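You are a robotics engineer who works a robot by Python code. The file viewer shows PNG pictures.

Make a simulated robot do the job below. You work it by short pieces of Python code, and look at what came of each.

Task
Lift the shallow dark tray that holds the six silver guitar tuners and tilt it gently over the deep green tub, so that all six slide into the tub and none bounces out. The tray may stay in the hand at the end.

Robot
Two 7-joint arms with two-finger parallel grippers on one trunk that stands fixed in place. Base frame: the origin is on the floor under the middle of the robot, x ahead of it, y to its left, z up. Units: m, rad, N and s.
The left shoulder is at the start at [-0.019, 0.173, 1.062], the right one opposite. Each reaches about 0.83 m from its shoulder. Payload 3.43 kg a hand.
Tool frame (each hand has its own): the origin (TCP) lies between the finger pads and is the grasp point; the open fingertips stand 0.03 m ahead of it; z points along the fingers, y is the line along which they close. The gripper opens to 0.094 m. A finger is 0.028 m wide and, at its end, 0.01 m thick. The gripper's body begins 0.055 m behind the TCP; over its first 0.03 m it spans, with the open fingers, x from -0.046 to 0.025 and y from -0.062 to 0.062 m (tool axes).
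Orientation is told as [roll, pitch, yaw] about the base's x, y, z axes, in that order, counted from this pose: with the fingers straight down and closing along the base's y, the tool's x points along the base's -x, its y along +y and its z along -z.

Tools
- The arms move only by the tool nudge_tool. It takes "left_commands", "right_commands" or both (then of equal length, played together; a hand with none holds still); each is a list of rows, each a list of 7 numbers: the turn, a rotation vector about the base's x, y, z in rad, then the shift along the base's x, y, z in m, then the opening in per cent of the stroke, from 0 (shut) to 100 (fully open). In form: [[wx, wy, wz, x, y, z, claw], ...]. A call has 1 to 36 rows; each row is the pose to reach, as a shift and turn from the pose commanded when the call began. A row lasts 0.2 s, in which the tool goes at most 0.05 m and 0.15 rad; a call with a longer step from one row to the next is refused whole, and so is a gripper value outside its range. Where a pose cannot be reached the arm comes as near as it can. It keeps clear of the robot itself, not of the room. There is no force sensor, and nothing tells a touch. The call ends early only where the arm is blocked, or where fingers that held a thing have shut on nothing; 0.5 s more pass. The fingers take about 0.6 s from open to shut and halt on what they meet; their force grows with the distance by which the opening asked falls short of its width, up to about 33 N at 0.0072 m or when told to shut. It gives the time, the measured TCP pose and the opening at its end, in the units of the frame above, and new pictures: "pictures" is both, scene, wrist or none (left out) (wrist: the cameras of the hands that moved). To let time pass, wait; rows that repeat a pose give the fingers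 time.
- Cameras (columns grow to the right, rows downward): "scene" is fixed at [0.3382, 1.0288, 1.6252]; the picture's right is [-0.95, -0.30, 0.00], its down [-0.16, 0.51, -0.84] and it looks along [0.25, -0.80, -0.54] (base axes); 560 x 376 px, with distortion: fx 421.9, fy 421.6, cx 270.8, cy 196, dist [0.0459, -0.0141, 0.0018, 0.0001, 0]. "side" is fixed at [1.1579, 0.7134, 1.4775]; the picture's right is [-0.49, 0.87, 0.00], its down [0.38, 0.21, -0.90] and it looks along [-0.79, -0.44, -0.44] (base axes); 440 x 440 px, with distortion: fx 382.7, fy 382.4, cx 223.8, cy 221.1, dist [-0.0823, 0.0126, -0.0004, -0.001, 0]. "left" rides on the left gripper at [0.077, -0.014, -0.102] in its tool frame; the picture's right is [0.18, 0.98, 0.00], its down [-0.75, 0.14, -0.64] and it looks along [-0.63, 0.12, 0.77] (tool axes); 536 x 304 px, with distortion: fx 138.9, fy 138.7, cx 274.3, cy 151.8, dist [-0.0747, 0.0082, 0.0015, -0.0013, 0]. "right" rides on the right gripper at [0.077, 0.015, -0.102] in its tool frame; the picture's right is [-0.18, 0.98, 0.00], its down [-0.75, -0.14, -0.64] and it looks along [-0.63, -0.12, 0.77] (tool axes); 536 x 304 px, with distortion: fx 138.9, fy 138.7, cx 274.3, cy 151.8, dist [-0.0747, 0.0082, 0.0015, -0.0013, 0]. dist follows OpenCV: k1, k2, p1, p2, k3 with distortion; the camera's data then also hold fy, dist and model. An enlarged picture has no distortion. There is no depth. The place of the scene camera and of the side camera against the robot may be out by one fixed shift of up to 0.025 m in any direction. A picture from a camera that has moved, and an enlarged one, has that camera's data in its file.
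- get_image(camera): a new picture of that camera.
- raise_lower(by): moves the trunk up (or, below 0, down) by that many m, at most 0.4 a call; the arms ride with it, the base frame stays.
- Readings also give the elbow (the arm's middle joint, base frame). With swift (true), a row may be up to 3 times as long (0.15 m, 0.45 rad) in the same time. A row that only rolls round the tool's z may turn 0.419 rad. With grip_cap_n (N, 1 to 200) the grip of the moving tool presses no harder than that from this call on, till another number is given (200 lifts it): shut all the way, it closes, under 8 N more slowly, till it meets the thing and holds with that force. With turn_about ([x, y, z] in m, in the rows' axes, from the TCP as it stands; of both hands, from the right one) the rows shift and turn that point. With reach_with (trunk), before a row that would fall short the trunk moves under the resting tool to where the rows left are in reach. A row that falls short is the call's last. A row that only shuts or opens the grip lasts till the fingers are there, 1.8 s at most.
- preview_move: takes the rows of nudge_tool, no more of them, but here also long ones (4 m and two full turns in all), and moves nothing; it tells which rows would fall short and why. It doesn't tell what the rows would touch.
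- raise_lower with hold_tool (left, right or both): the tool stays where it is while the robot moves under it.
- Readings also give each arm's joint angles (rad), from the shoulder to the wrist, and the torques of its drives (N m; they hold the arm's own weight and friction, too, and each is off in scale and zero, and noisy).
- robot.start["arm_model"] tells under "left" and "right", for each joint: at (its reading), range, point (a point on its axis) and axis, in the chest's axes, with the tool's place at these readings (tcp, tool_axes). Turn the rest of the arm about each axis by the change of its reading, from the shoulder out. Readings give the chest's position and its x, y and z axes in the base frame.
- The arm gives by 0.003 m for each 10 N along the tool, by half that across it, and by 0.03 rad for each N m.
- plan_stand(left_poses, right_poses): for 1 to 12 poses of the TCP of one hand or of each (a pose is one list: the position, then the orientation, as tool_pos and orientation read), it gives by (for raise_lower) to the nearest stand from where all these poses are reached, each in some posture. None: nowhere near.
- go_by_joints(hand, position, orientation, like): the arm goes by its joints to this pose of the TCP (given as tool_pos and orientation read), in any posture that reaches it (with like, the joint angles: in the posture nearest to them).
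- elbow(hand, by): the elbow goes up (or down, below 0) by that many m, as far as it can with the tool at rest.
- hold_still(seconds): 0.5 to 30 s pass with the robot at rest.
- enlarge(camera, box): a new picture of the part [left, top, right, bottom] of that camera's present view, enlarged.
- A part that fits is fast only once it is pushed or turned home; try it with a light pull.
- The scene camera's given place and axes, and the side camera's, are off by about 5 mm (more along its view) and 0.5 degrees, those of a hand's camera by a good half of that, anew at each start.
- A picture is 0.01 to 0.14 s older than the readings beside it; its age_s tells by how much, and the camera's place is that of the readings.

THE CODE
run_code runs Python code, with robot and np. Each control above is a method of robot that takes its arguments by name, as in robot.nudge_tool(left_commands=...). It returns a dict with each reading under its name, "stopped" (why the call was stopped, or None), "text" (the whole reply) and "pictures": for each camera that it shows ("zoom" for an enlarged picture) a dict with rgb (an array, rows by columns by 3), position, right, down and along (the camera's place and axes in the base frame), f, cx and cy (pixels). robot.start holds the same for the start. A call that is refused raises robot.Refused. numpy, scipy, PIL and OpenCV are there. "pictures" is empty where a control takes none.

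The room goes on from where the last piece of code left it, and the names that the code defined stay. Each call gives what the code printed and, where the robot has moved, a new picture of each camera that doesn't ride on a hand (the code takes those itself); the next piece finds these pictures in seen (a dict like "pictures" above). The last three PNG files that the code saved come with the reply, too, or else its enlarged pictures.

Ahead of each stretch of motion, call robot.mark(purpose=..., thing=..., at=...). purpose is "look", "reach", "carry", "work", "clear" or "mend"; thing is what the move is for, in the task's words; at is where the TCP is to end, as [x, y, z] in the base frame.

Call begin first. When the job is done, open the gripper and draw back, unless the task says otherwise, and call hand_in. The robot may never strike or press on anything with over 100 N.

Request:
begin()

```text
The code runs in /workdir/runs/start0.
time: 0.0
left_tool_pos: [0.2246, 0.2862, 1.3106]
left_orientation: [-0.001, 0.0, -0.002]
left_gripper_width: 0.0941
left_joint angles: [0.799, -0.325, 0.639, 1.358, -0.148, 1.915, -0.244]
left_joint torques: [-1.21, -5.16, 1.33, -5.61, 0.03, 0.0, 0.0]
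left_elbow: [-0.0376, 0.2168, 1.3834]
right_tool_pos: [0.2927, 0.0481, 1.3114]
right_orientation: [0.001, -0.002, 0.0]
right_gripper_width: 0.094
right_joint angles: [-1.14, 0.513, -0.443, 0.852, -0.101, 2.002, 0.682]
right_joint torques: [-3.66, -8.82, 0.3, -5.33, -0.01, 0.02, -0.06]
right_elbow: [0.0934, -0.1093, 1.3604]
trunk travel left (down, up): [-0.335, 0.0]
chest position: [-0.0494, -0.0007, 1.0643]
chest axes: [[0.9978, 0.0, -0.0669], [0.0, 1.0, 0.0], [0.0669, 0.0, 0.9978]]
at 0 s; pictures: scene, side
```

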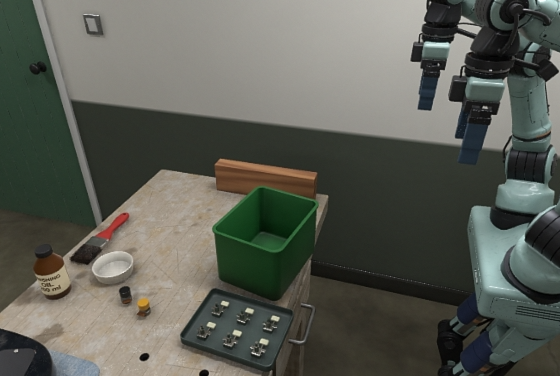

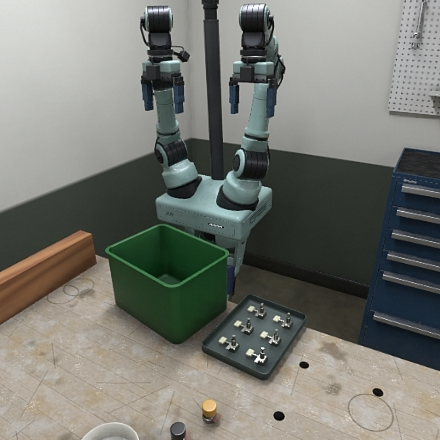

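```python
from PIL import Image
import json
print(robot.start.keys())
for k,v in robot.start['pictures'].items():
    print(k, {a:b for a,b in v.items() if a!='rgb'})
print(json.dumps(robot.start['arm_model'],default=lambda x:np.array(x).tolist()))
z1=robot.enlarge(camera='scene',box=[170,270,330,376])['pictures']['zoom']
z2=robot.enlarge(camera='side',box=[190,280,320,390])['pictures']['zoom']
for z in (z1,z2): print({a:b for a,b in z.items() if a!='rgb'}, z['rgb'].shape)
```

```text
dict_keys(['stopped', 'text', 'time', 'left_tool_pos', 'left_orientation', 'left_gripper_width', 'left_joint angles', 'left_joint torques', 'left_elbow', 'right_tool_pos', 'right_orientation', 'right_gripper_width', 'right_joint angles', 'right_joint torques', 'right_elbow', 'trunk travel left (down, up)', 'chest position', 'chest axes', 'pictures', 'arm_model'])
scene {'position': array([0.3382, 1.0288, 1.6252]), 'right': array([-0.9542, -0.2991,  0.    ]), 'down': array([-0.1608,  0.513 , -0.8432]), 'along': array([ 0.2522, -0.8046, -0.5377]), 'f': 421.9, 'cx': 270.8, 'cy': 196.0, 'fy': 421.6, 'dist': array([ 0.0459, -0.0141,  0.0018,  0.0001,  0.    ]), 'model': 'radial', 'age_s': 0.08}
right {'position': array([0.2166, 0.0624, 1.4129]), 'right': array([ 1.829e-01,  9.831e-01, -3.000e-04]), 'down': array([ 0.7541, -0.1401,  0.6417]), 'along': array([ 0.6308, -0.1176, -0.767 ]), 'f': 138.9, 'cx': 274.3, 'cy': 151.8, 'fy': 138.7, 'dist': array([-0.0747,  0.0082,  0.0015, -0.0013,  0.    ]), 'model': 'radial', 'age_s': 0.082}
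left {'position': array([0.1465, 0.272 , 1.4127]), 'right': array([-1.845e-01,  9.828e-01,  3.000e-04]), 'down': array([0.7535, 0.1412, 0.6421]), 'along': array([ 0.6309,  0.1187, -0.7667]), 'f': 138.9, 'cx': 274.3, 'cy': 151.8, 'fy': 138.7, 'dist': array([-0.0747,  0.0082,  0.0015, -0.0013,  0.    ]), 'model': 'radial', 'age_s': 0.098}
side {'position': array([1.1579, 0.7134, 1.4775]), 'right': array([-0.4865,  0.8737,  0.    ]), 'down': array([ 0.3823,  0.2129, -0.8992]), 'along': array([-0.7856, -0.4375, -0.4375]), 'f': 382.7, 'cx': 223.8, 'cy': 221.1, 'fy': 382.4, 'dist': array([-0.0823,  0.0126, -0.0004, -0.001 ,  0.    ]), 'model': 'radial', 'age_s': 0.092}
{"left": {"at": [0.79849, -0.32463, 0.63914, 1.35717, -0.14905, 1.91393, -0.24382], "range": [[-2.25147, 2.25147], [-1.46608, 2.05949], [-2.56563, 2.56563], [0.03491, 2.56563], [-2.86234, 2.86234], [-2.00713, 2.00713], [-3.00197, 3.00197]], "point": [[0.03, 0.1192, -0.1485], [0.03, 0.1734, 0.0], [0.0085, 0.1841, 0.0937], [-0.0078, 0.2164, 0.3193], [0.062, 0.2403, 0.3892], [0.2419, 0.2863, 0.4696], [0.2466, 0.2863, 0.3998]], "axis": [[0.0, 0.3429, 0.9394], [-0.7163, 0.6555, -0.2393], [0.2226, -0.1103, -0.9687], [-0.1805, 0.9717, -0.1521], [-0.8891, -0.2273, -0.3973], [-0.241, 0.9704, -0.016], [-0.0674, -0.0002, 0.9977]], "slides": [false, false, false, false, false, false, false], "tcp": [0.2557, 0.2864, 0.2651], "tool_axes": [[-0.9977, 0.0, -0.0674], [-0.0001, 1.0, 0.0002], [0.0674, 0.0002, -0.9977]]}, "right": {"at": [-1.1397, 0.51382, -0.44314, 0.85155, -0.10088, 2.00102, 0.68295], "range": [[-2.25147, 2.25147], [-1.46608, 2.05949], [-2.56563, 2.56563], [0.03491, 2.56563], [-2.86234, 2.86234], [-2.00713, 2.00713], [-3.00197, 3.00197]], "point": [[0.03, -0.1192, -0.1485], [0.03, -0.1734, 0.0], [0.0499, -0.1618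, 0.0939], [0.1217, -0.1112, 0.3048], [0.1747, -0.0688, 0.3804], [0.3115, 0.0471, 0.4744], [0.3162, 0.0472, 0.4045]], "axis": [[0.0, 0.3429, -0.9394], [-0.9085, 0.3925, 0.1433], [0.2054, 0.1209, 0.9712], [-0.6647, 0.7456, 0.0478], [0.6757, 0.5727, 0.4642], [-0.6293, 0.7761, -0.0415], [0.0672, 0.0012, -0.9978]], "slides": [false, false, false, false, false, false, false], "tcp": [0.3252, 0.0474, 0.2698], "tool_axes": [[-0.9978, 0.0006, -0.0672], [0.0005, 1.0, 0.0012], [0.0672, 0.0012, -0.9978]]}}
{'position': array([0.3382, 1.0288, 1.6252]), 'right': array([-0.9542, -0.2991,  0.    ]), 'down': array([-0.1608,  0.513 , -0.8432]), 'along': array([ 0.2522, -0.8046, -0.5377]), 'f': 1482.8, 'cx': 352.4, 'cy': -255.1, 'age_s': 0.08} (375, 560, 3)
{'position': array([1.1579, 0.7134, 1.4775]), 'right': array([-0.4865,  0.8737,  0.    ]), 'down': array([ 0.3823,  0.2129, -0.8992]), 'along': array([-0.7856, -0.4375, -0.4375]), 'f': 1267.5, 'cx': 113.6, 'cy': -164.2, 'age_s': 0.092} (440, 440, 3)
at 0 s; pictures: 002_zoom.png, 003_zoom.png
```

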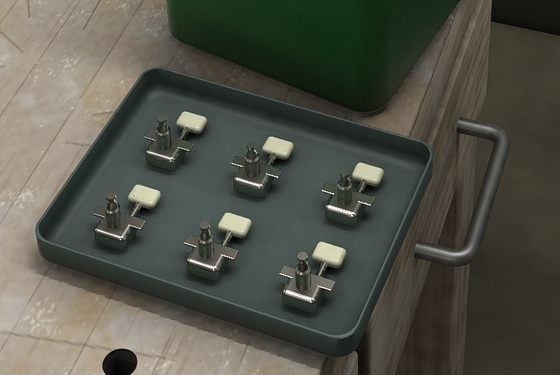

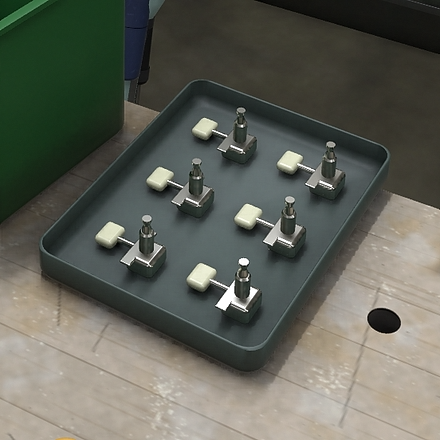

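```python
import cv2
P=robot.start['pictures']
def up(a,s): return Image.fromarray(a).resize((int(a.shape[1]*s),int(a.shape[0]*s)),Image.BICUBIC)
up(P['left']['rgb'],2).save('l.png'); up(P['right']['rgb'],2).save('r.png'); up(P['scene']['rgb'],2.4).save('s.png')
```

```text
at 0 s; pictures: l.png, r.png, s.png
```

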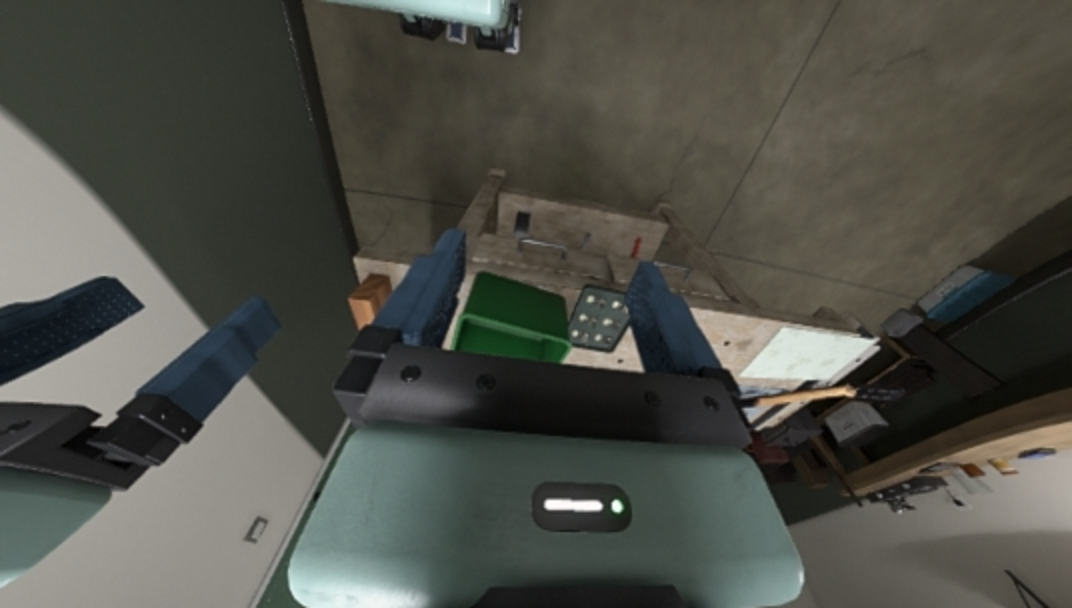

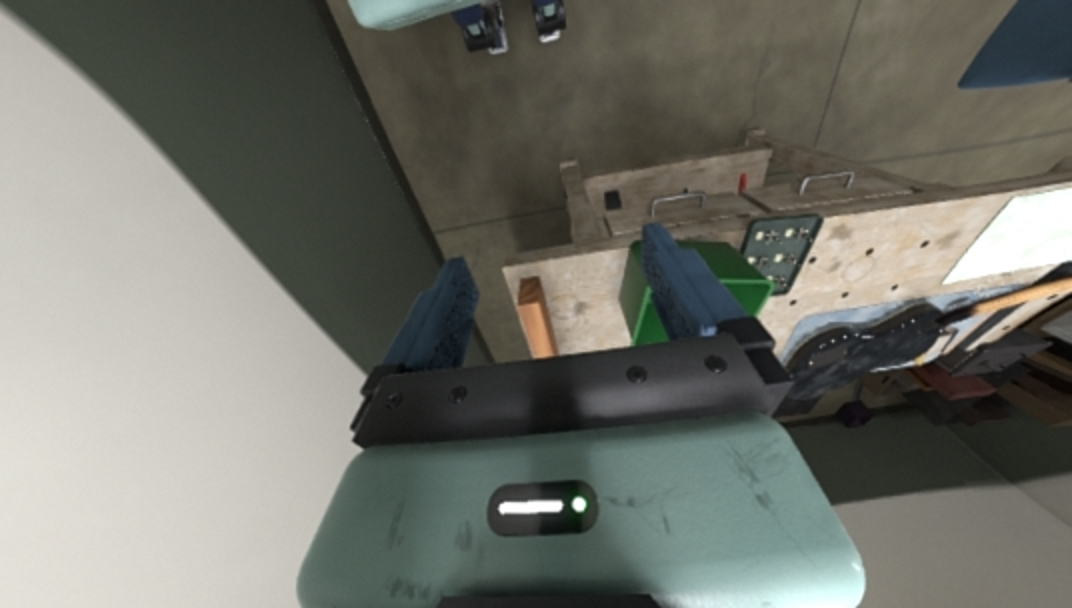

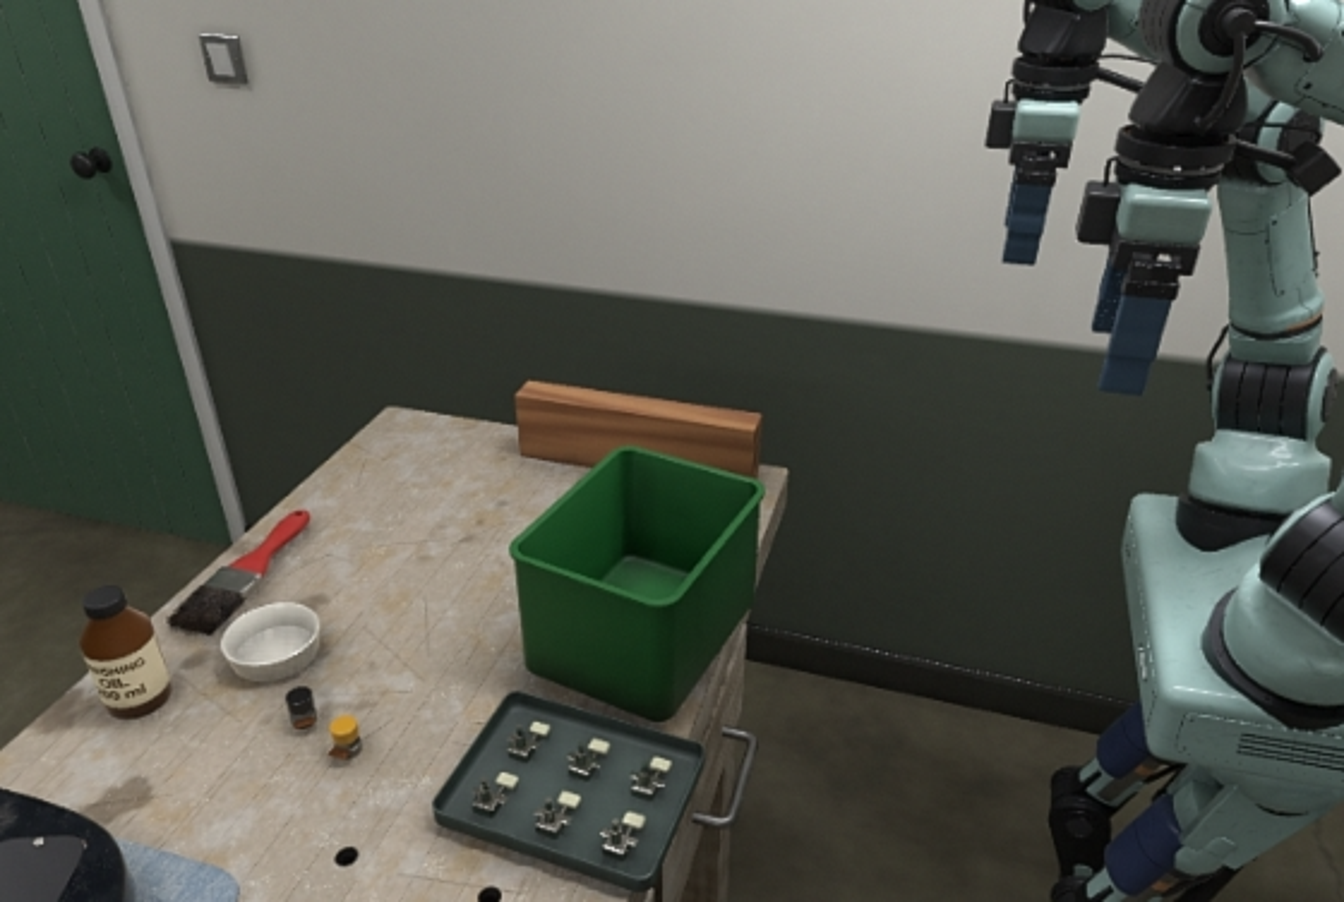

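```python
z3=robot.enlarge(camera='scene',box=[180,175,360,310])['pictures']['zoom']
z4=robot.enlarge(camera='side',box=[95,210,240,355])['pictures']['zoom']
for z in (z3,z4): print({a:b for a,b in z.items() if a!='rgb'}, z['rgb'].shape)
up(z3['rgb'],2).save('a.png'); up(z4['rgb'],2).save('b.png')
```

```text
{'position': array([0.3382, 1.0288, 1.6252]), 'right': array([-0.9542, -0.2991,  0.    ]), 'down': array([-0.1608,  0.513 , -0.8432]), 'along': array([ 0.2522, -0.8046, -0.5377]), 'f': 1176.6, 'cx': 282.1, 'cy': 58.6, 'age_s': 0.08} (375, 560, 3)
{'position': array([1.1579, 0.7134, 1.4775]), 'right': array([-0.4865,  0.8737,  0.    ]), 'down': array([ 0.3823,  0.2129, -0.8992]), 'along': array([-0.7856, -0.4375, -0.4375]), 'f': 1139.1, 'cx': 390.7, 'cy': 33.3, 'age_s': 0.092} (440, 440, 3)
at 0 s; pictures: a.png, b.png
```

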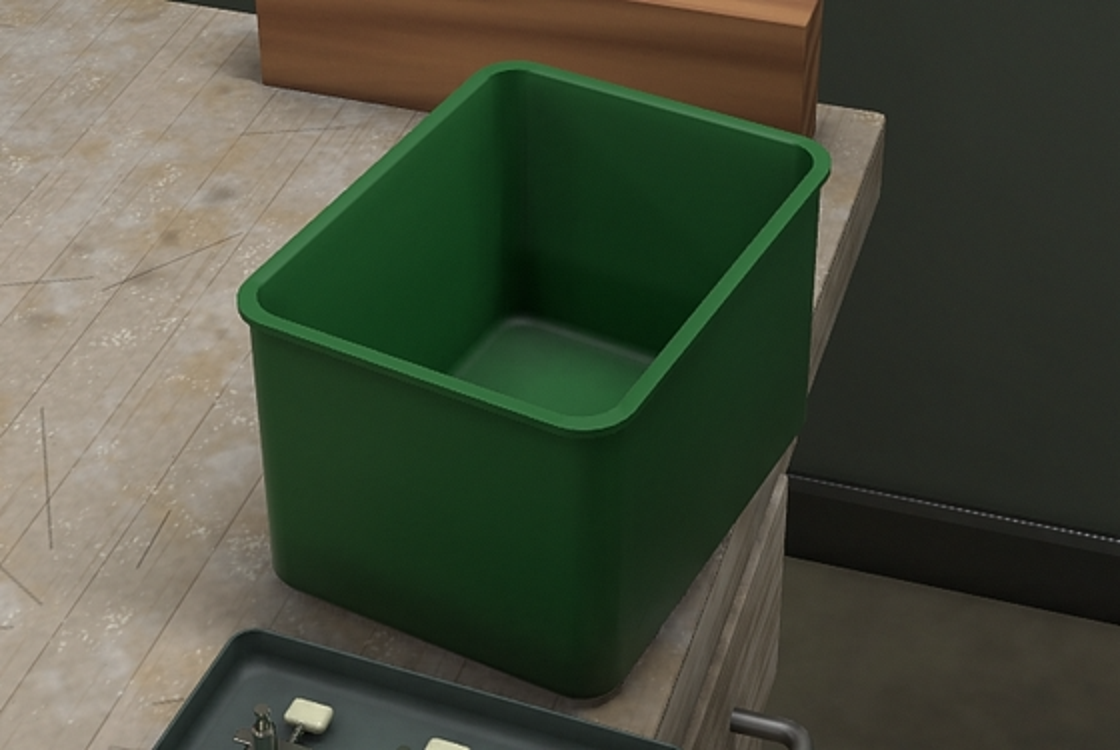

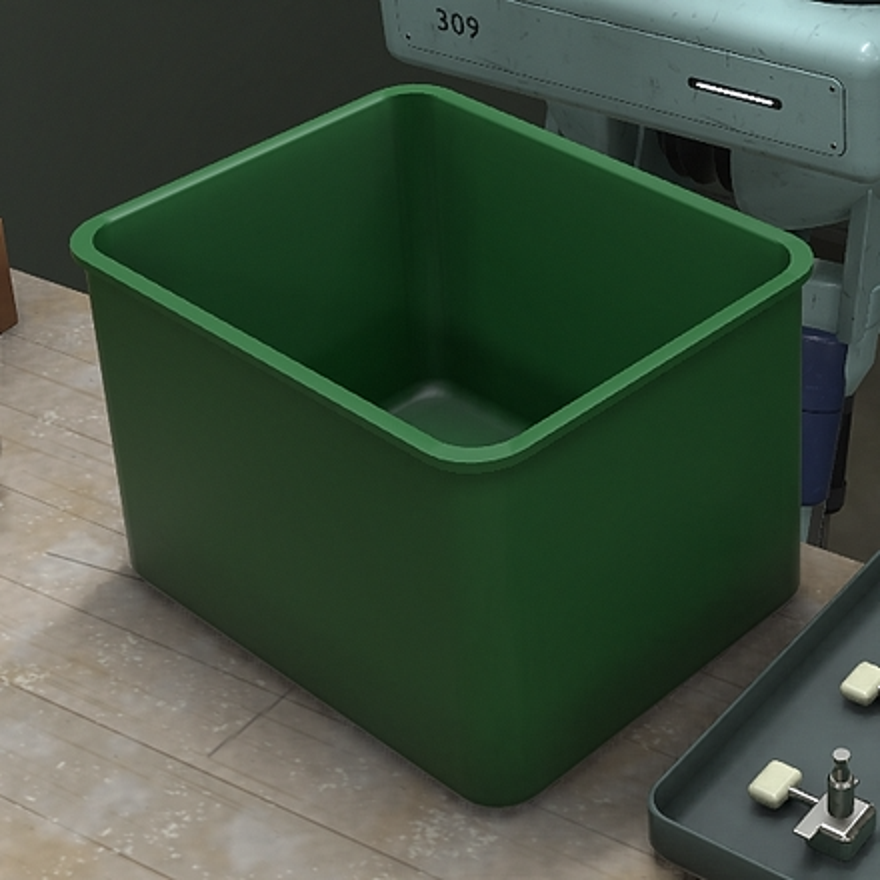

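```python
from scipy.spatial.transform import Rotation as Rot
from scipy.optimize import least_squares
from PIL import ImageDraw
def proj(c,p):
    p=np.atleast_2d(np.array(p,float))-c['position']
    X=p@c['right'];Y=p@c['down'];Z=p@c['along']
    x=X/Z;y=Y/Z
    if 'dist' in c and c.get('dist') is not None:
        k1,k2,p1,p2,k3=c['dist'];r2=x*x+y*y
        s=1+k1*r2+k2*r2**2+k3*r2**3
        x,y=x*s+2*p1*x*y+p2*(r2+2*x*x), y*s+p1*(r2+2*y*y)+2*p2*x*y
    return np.stack([c['cx']+c['f']*x,c['cy']+c.get('fy',c['f'])*y],1)
def ray(c,uv):
    K=np.array([[c['f'],0,c['cx']],[0,c.get('fy',c['f']),c['cy']],[0,0,1]])
    d=np.array(c['dist'],float) if c.get('dist') is not None else np.zeros(5)
    q=cv2.undistortPointsIter(np.array([[uv]],float),K,d,None,None,(3,100,1e-9))[0,0]
    v=q[0]*c['right']+q[1]*c['down']+c['along']
    return c['position'],v/np.linalg.norm(v)
def tri(*obs):
    A=np.zeros((3,3));b=np.zeros(3);rs=[ray(c,uv) for c,uv in obs]
    for o,v in rs:
        M=np.eye(3)-np.outer(v,v);A+=M;b+=M@o
    p=np.linalg.solve(A,b)
    return p,[round(np.linalg.norm(np.cross(p-o,v)),4) for o,v in rs]
def onz(c,uv,z):
    o,v=ray(c,uv);return o+v*(z-o[2])/v[2]
g1=robot.enlarge(camera='scene',box=[390,40,540,175])['pictures']['zoom']
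g2=robot.enlarge(camera='side',box=[130,40,300,130])['pictures']['zoom']
for z,n in ((g1,'a.png'),(g2,'b.png')):
    im=up(z['rgb'],2.5);d=ImageDraw.Draw(im)
    for h in ('left','right'):
        t=np.array(robot.start[h+'_tool_pos'])
        for sx in (-.014,.014):
            for sy in (-.057,-.047,.047,.057):
                u=(proj(z,t+[sx,sy,-.03])[0]+.5)*2.5
                d.ellipse([u[0]-2,u[1]-2,u[0]+2,u[1]+2],fill='red')
    im.save(n)
    print({a:b for a,b in z.items() if a!='rgb'}, z['rgb'].shape)
# tuner buttons
sc=[(192,121),(277,146),(368,172),(144,195),(235,222),(329,252)]
sd=[(110,233),(160,177),(205,127),(201,275),(248,215),(290,160)]
for a,b in zip(sc,sd): print(tri((z1,a),(z2,b)))
```

```text
{'position': array([0.3382, 1.0288, 1.6252]), 'right': array([-0.9542, -0.2991,  0.    ]), 'down': array([-0.1608,  0.513 , -0.8432]), 'along': array([ 0.2522, -0.8046, -0.5377]), 'f': 1181.6, 'cx': -256.7, 'cy': 434.1, 'age_s': 0.08} (375, 560, 3)
{'position': array([1.1579, 0.7134, 1.4775]), 'right': array([-0.4865,  0.8737,  0.    ]), 'down': array([ 0.3823,  0.2129, -0.8992]), 'along': array([-0.7856, -0.4375, -0.4375]), 'f': 968.6, 'cx': 242.5, 'cy': 570.5, 'age_s': 0.092} (440, 440, 3)
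(array([0.63636772, 0.42035997, 0.91295371]), [np.float64(0.0001), np.float64(0.0001)])
(array([0.57706799, 0.42465332, 0.91406045]), [np.float64(0.0), np.float64(0.0)])
(array([0.51660308, 0.42819603, 0.91420879]), [np.float64(0.0004), np.float64(0.0004)])
(array([0.64083268, 0.4847912 , 0.91353423]), [np.float64(0.0001), np.float64(0.0001)])
(array([0.58085018, 0.4883753 , 0.91404404]), [np.float64(0.0008), np.float64(0.0008)])
(array([0.52074059, 0.4925355 , 0.91495464]), [np.float64(0.0005), np.float64(0.0005)])
at 0 s; pictures: a.png, b.png
```

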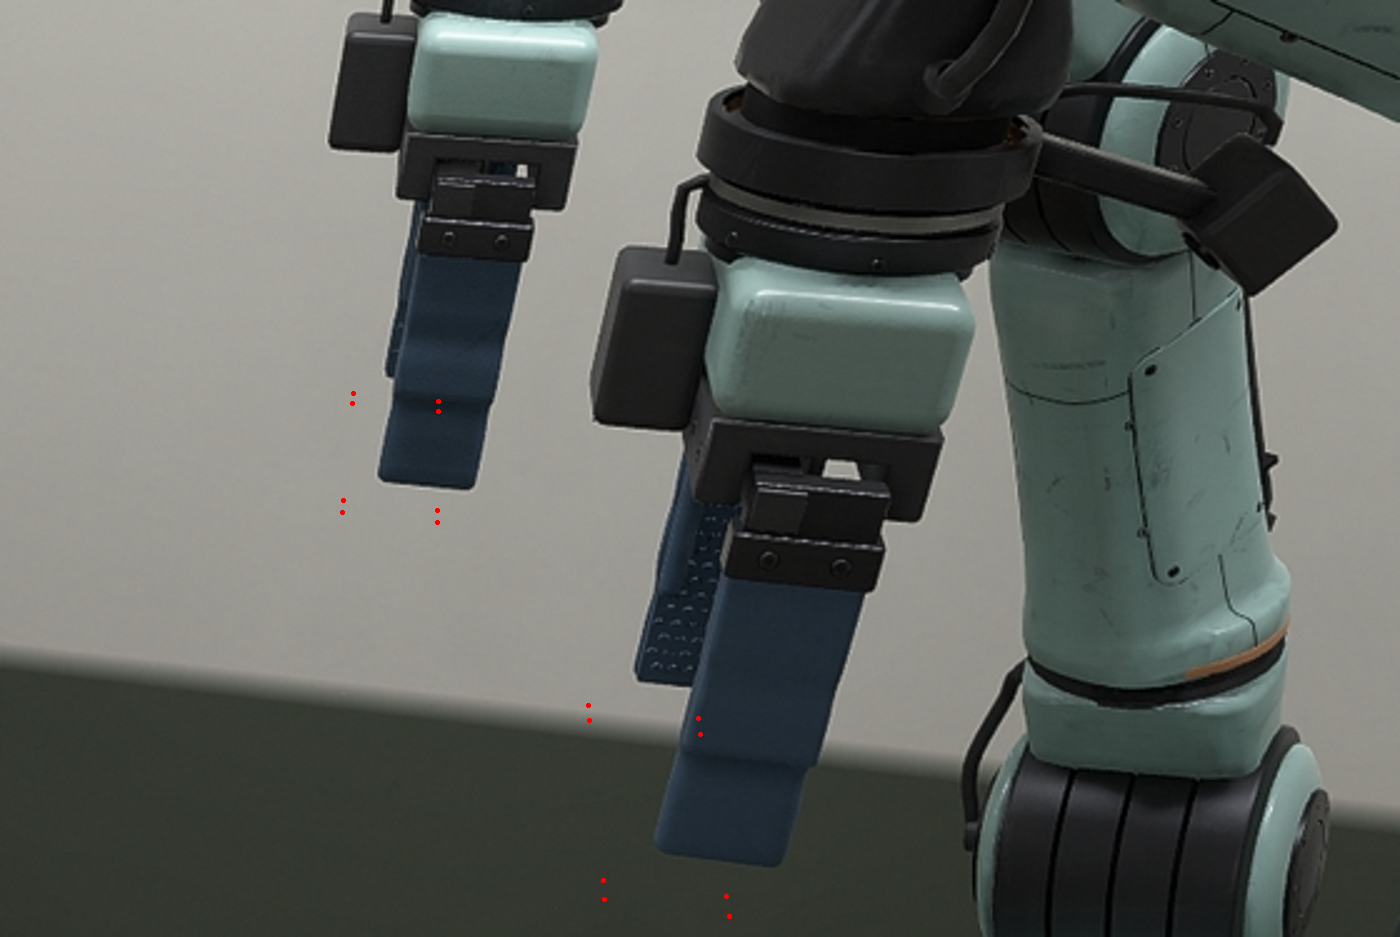

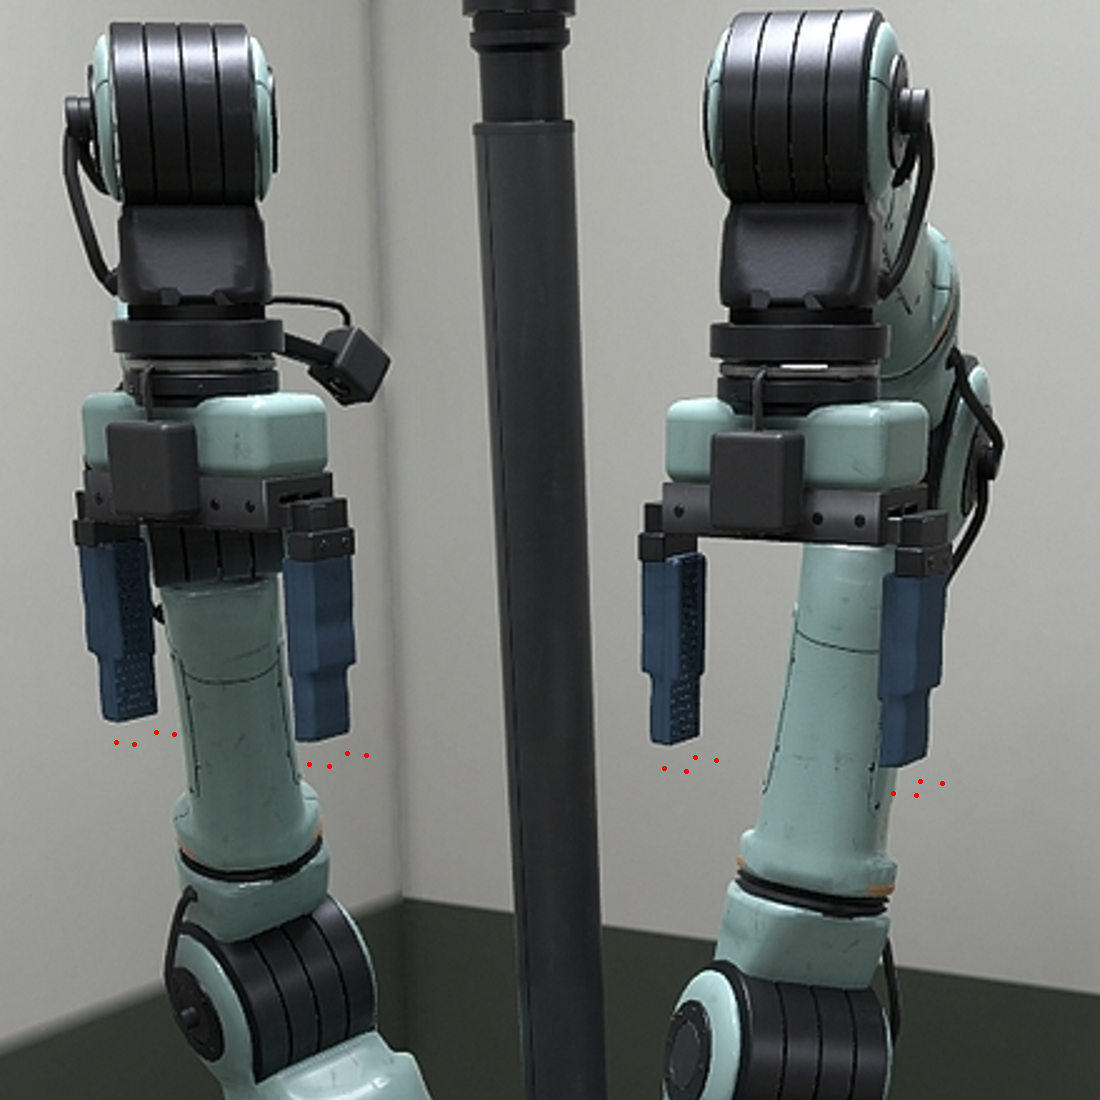

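```python
f=lambda u:(np.array(u)/2.5-.5)
L=np.array(robot.start['left_tool_pos']);R_=np.array(robot.start['right_tool_pos'])
obs=[((655,852),(900,768),L+[.014,.057,-.03]),((781,868),(927,757),L+[-.014,.057,-.03]),((378,481),(316,742),R_+[.014,.057,-.03]),((473,490),(350,733),R_+[-.014,.057,-.03]),((636,681),(669,745),L+[.014,-.047,-.03])]
ds=[]
for a,b,t in obs:
    p,e=tri((g1,f(a)),(g2,f(b)));print(p-t,e);ds.append(t-p)
shift=np.mean(ds,0);print(shift)
up(z1['rgb'],2.5).save('a.png');up(z2['rgb'],2.5).save('b.png')
zl=robot.enlarge(camera='left',box=[215,110,345,190])['pictures']['zoom']
up(zl['rgb'],2.5).save('c.png');print({a:b for a,b in zl.items() if a!='rgb'}, zl['rgb'].shape)
```

```text
[-0.01005511 -0.01191379  0.00825031] [np.float64(0.0001), np.float64(0.0001)]
[-0.010351   -0.01188524  0.00822606] [np.float64(0.0003), np.float64(0.0003)]
[-0.00898342 -0.01243101  0.00717516] [np.float64(0.0006), np.float64(0.0006)]
[-0.00941845 -0.01464978  0.00651666] [np.float64(0.0004), np.float64(0.0004)]
[-0.01081268 -0.01376116  0.00750441] [np.float64(0.0004), np.float64(0.0004)]
[ 0.00992413  0.0129282  -0.00753452]
{'position': array([0.1465, 0.272 , 1.4127]), 'right': array([-1.845e-01,  9.828e-01,  3.000e-04]), 'down': array([0.7535, 0.1412, 0.6421]), 'along': array([ 0.6309,  0.1187, -0.7667]), 'f': 516.5, 'cx': 244.7, 'cy': 160.5, 'age_s': 0.098} (306, 536, 3)
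at 0 s; pictures: a.png, b.png, c.png
```

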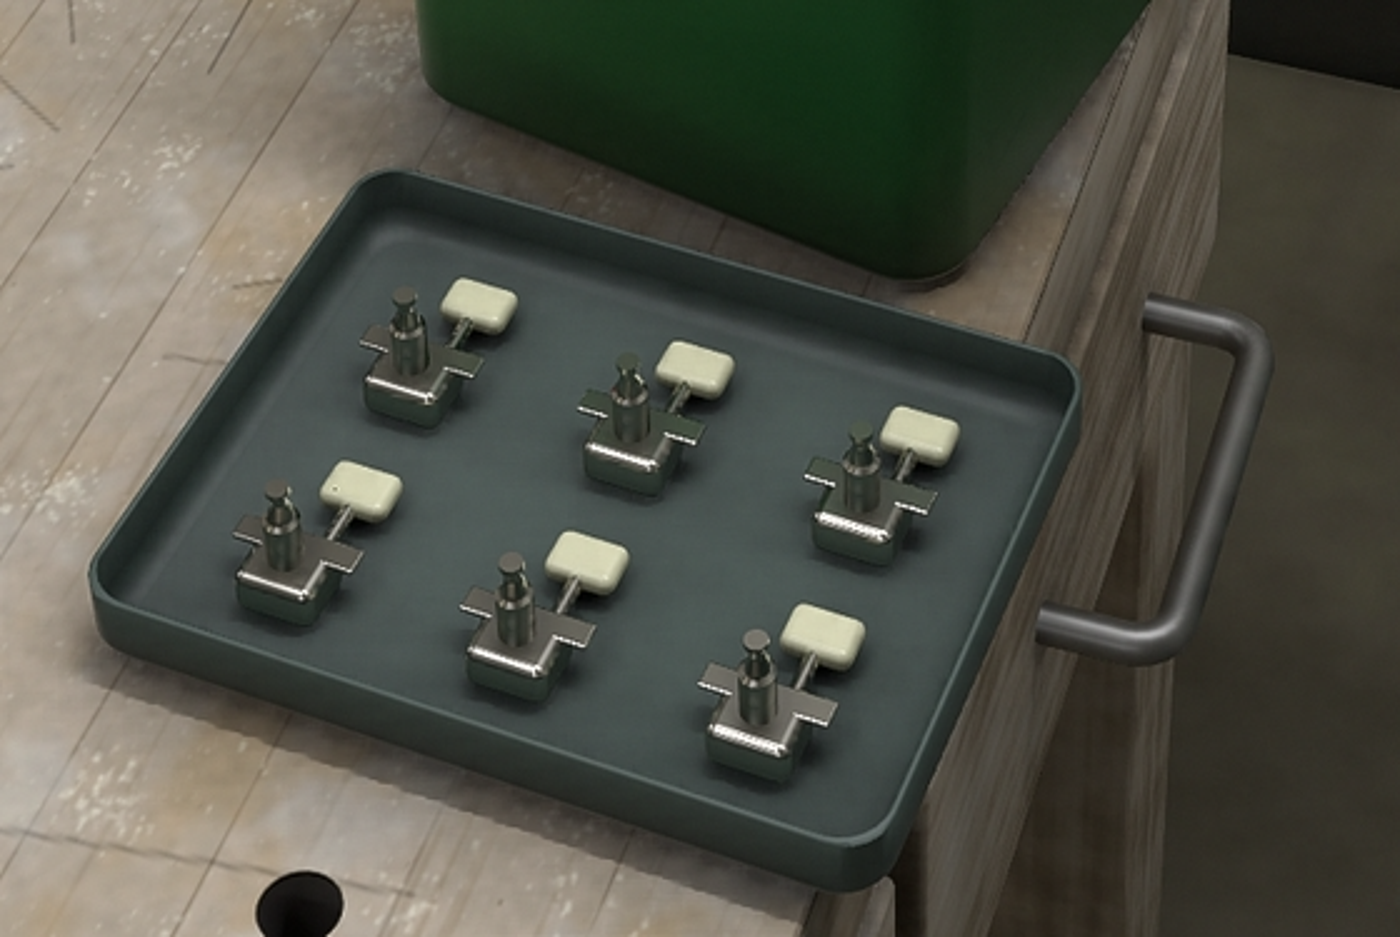

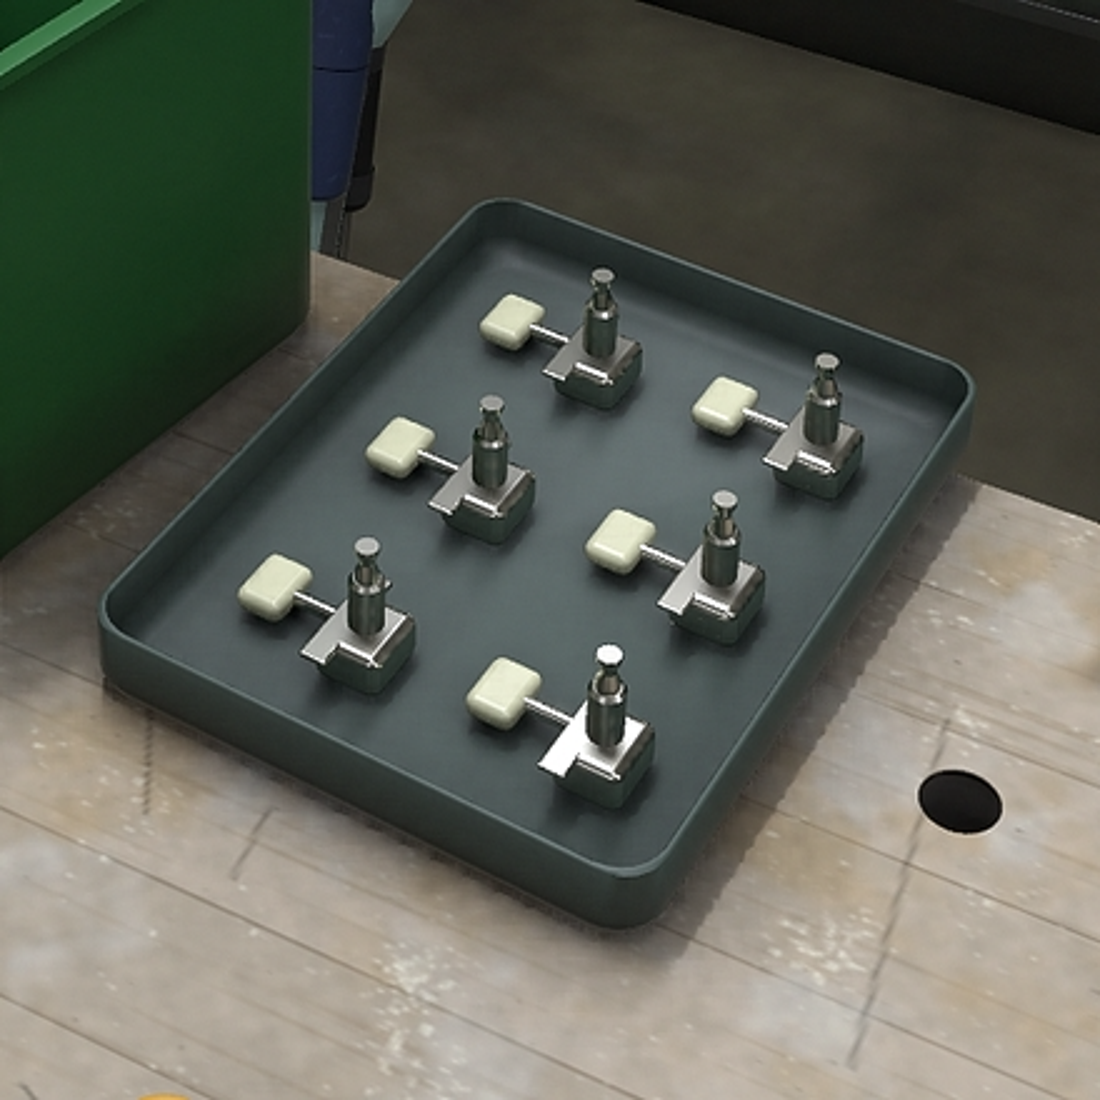

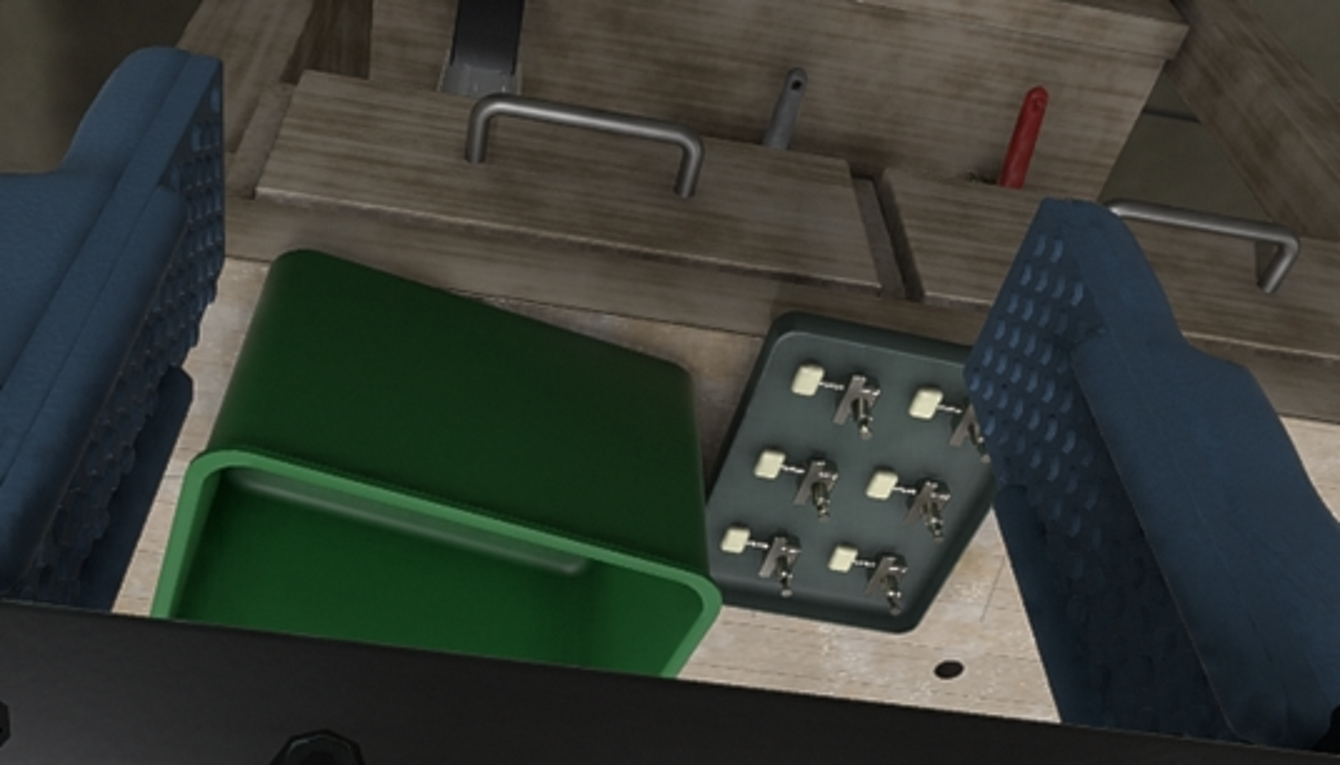

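```python
def sh(c):
    d=dict(c);d['position']=np.array(c['position'])+shift;return d
Z1,Z2,Z3,Z4=map(sh,(z1,z2,z3,z4))
def sdf(p,cx,cy,yaw,a,b,r):
    c,s=np.cos(yaw),np.sin(yaw);d=np.array(p)[:2]-[cx,cy]
    q=np.abs([c*d[0]+s*d[1],-s*d[0]+c*d[1]])-[a-r,b-r]
    return np.linalg.norm(np.maximum(q,0))+min(max(q),0)-r
def rr(cx,cy,yaw,a,b,r,z,n=8):
    pts=[]
    for k,(sx,sy) in enumerate(((1,1),(-1,1),(-1,-1),(1,-1))):
        for t in np.linspace(k*np.pi/2,(k+1)*np.pi/2,n):
            pts.append([sx*(a-r)+r*np.cos(t),sy*(b-r)+r*np.sin(t)])
    pts=np.array(pts+[pts[0]]);c,s=np.cos(yaw),np.sin(yaw)
    return np.c_[cx+c*pts[:,0]-s*pts[:,1],cy+s*pts[:,0]+c*pts[:,1],np.full(len(pts),z)]
t1=[(395,168),(500,196),(700,253),(900,309),(1040,349),(1081,390),(1020,545),(950,705),(885,838),(850,847),(600,766),(400,701),(200,637),(115,610),(88,575),(150,477),(250,337),(350,194)]
t2=[(505,198),(600,230),(800,302),(940,353),(974,388),(880,540),(780,698),(665,865),(620,878),(500,826),(300,733),(130,652),(99,615),(200,493),(350,336),(470,212)]
def fitrim(obs,x0):
    def res(x): return [sdf(onz(c,uv,x[6]),*x[:6]) for c,uv in obs]
    r=least_squares(res,x0);print(np.round(r.x,4),np.round(r.fun*1000,1));return r.x
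tray=fitrim([(Z1,f(u)) for u in t1]+[(Z2,f(u)) for u in t2],[.59,.48,-.06,.1,.08,.015,.915])
f2=lambda u:(np.array(u)/2-.5)
b1=[(515,61),(650,92),(800,131),(831,160),(740,290),(640,415),(590,431),(400,372),(260,323),(237,300),(350,188),(470,78)]
b2=[(415,84),(600,155),(780,229),(813,260),(650,381),(520,455),(470,464),(250,352),(90,267),(70,245),(230,156),(370,95)]
tub=fitrim([(Z3,f2(u)) for u in b1]+[(Z4,f2(u)) for u in b2],[.59,.22,-.1,.09,.12,.02,1.05])
print('hole',tri((Z1,f((299,905))),(Z2,f((960,801)))),tri((Z1,f((299,905))),(Z2,f((960,801))),(zl,f((948,669)))))
for a,b in zip([(404,295),(628,361),(861,430),(276,488),(511,560),(756,639)],[(368,545),(491,403),(602,274),(609,655),(724,498),(826,360)]):
    p,e=tri((Z1,f(a)),(Z2,f(b)));print('post',p.round(4),e,(proj(zl,p)+.5)*2.5)
def over(c,name,curves,s=2.5):
    im=up(c['rgb'],s);d=ImageDraw.Draw(im)
    for cv,col in curves:
        u=(proj(c,cv)+.5)*s
        d.line([tuple(x) for x in u],fill=col,width=1)
    im.save(name)
```

```text
[ 0.5936  0.4846 -0.0545  0.101   0.0751  0.012   0.916 ] [ 0.1  0.1 -0.1 -0.  -0.2 -1.  -0.3 -0.7 -0.7 -0.8 -1.1 -0.9 -0.5 -0.2
 -0.2 -0.4 -1.3 -1.9  0.5  0.1  0.9  1.1  0.6  0.9  1.5  0.7  0.5  0.5
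  1.2  1.3  0.2  0.5  0.1 -0.6]
[ 0.5978  0.2661 -0.1829  0.0895  0.1158  0.0241  1.0452] [-2.6 -1.4  0.3 -1.5  0.6 -0.1 -0.8 -0.6 -0.7  1.6 -0.3 -0.9  2.4 -0.3
  0.1 -0.6  1.8 -0.5  0.5 -0.5  0.8  1.2  1.6  0. ]
hole (array([0.6208181 , 0.60042066, 0.89576327]), [np.float64(0.0008), np.float64(0.0008)]) (array([0.65032504, 0.59317421, 0.92741381]), [np.float64(0.0416), np.float64(0.0147), np.float64(0.0498)])
post [0.6527 0.4621 0.9359] [np.float64(0.0001), np.float64(0.0001)] [[783.23039153 588.87122356]]
post [0.5928 0.4656 0.9358] [np.float64(0.0), np.float64(0.0)] [[820.59341113 513.14649516]]
post [0.5327 0.4694 0.9364] [np.float64(0.0002), np.float64(0.0002)] [[863.41772621 429.16297636]]
post [0.657  0.5262 0.9358] [np.float64(0.0002), np.float64(0.0002)] [[892.7387559  608.17291541]]
post [0.5969 0.5299 0.9366] [np.float64(0.0003), np.float64(0.0003)] [[936.25269441 535.66540518]]
post [0.5368 0.5337 0.9367] [np.float64(0.0002), np.float64(0.0002)] [[984.95291835 453.58444687]]
at 0 s; pictures: none, as the robot has not moved
```

```python
zb=0.8958
for u in [(320,253),(395,279),(978,479),(1099,521)]: print('side edge',onz(Z2,f(u),zb).round(4))
for u in [(1025,335),(1075,180),(1120,55),(808,895),(797,930)]: print('scene edge',onz(Z1,f(u),zb).round(4))
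for u in [(230,258),(600,314),(755,337),(1330,420)]: print('left edge',onz(zl,f(u),zb).round(4))
z5=robot.enlarge(camera='scene',box=[235,300,330,376])['pictures']['zoom'];Z5=sh(z5)
zr=robot.enlarge(camera='right',box=[350,90,440,155])['pictures']['zoom']
zl2=robot.enlarge(camera='left',box=[265,130,335,180])['pictures']['zoom']
cur=[(rr(*tray),'red'),(rr(*tray[:6],zb),'yellow')]
over(Z5,'a.png',cur);over(zr,'b.png',cur);over(zl2,'c.png',cur)
```

```text
side edge [0.5151 0.3743 0.8958]
side edge [0.5151 0.3988 0.8958]
side edge [0.5144 0.5708 0.8958]
side edge [0.5144 0.603  0.8958]
scene edge [0.513  0.3931 0.8958]
scene edge [0.5149 0.3361 0.8958]
scene edge [0.5154 0.2855 0.8958]
scene edge [0.515  0.5638 0.8958]
scene edge [0.5146 0.5727 0.8958]
left edge [0.5171 0.1557 0.8958]
left edge [0.517  0.3352 0.8958]
left edge [0.5167 0.414  0.8958]
left edge [0.5139 0.7265 0.8958]
at 0 s; pictures: a.png, b.png, c.png
```

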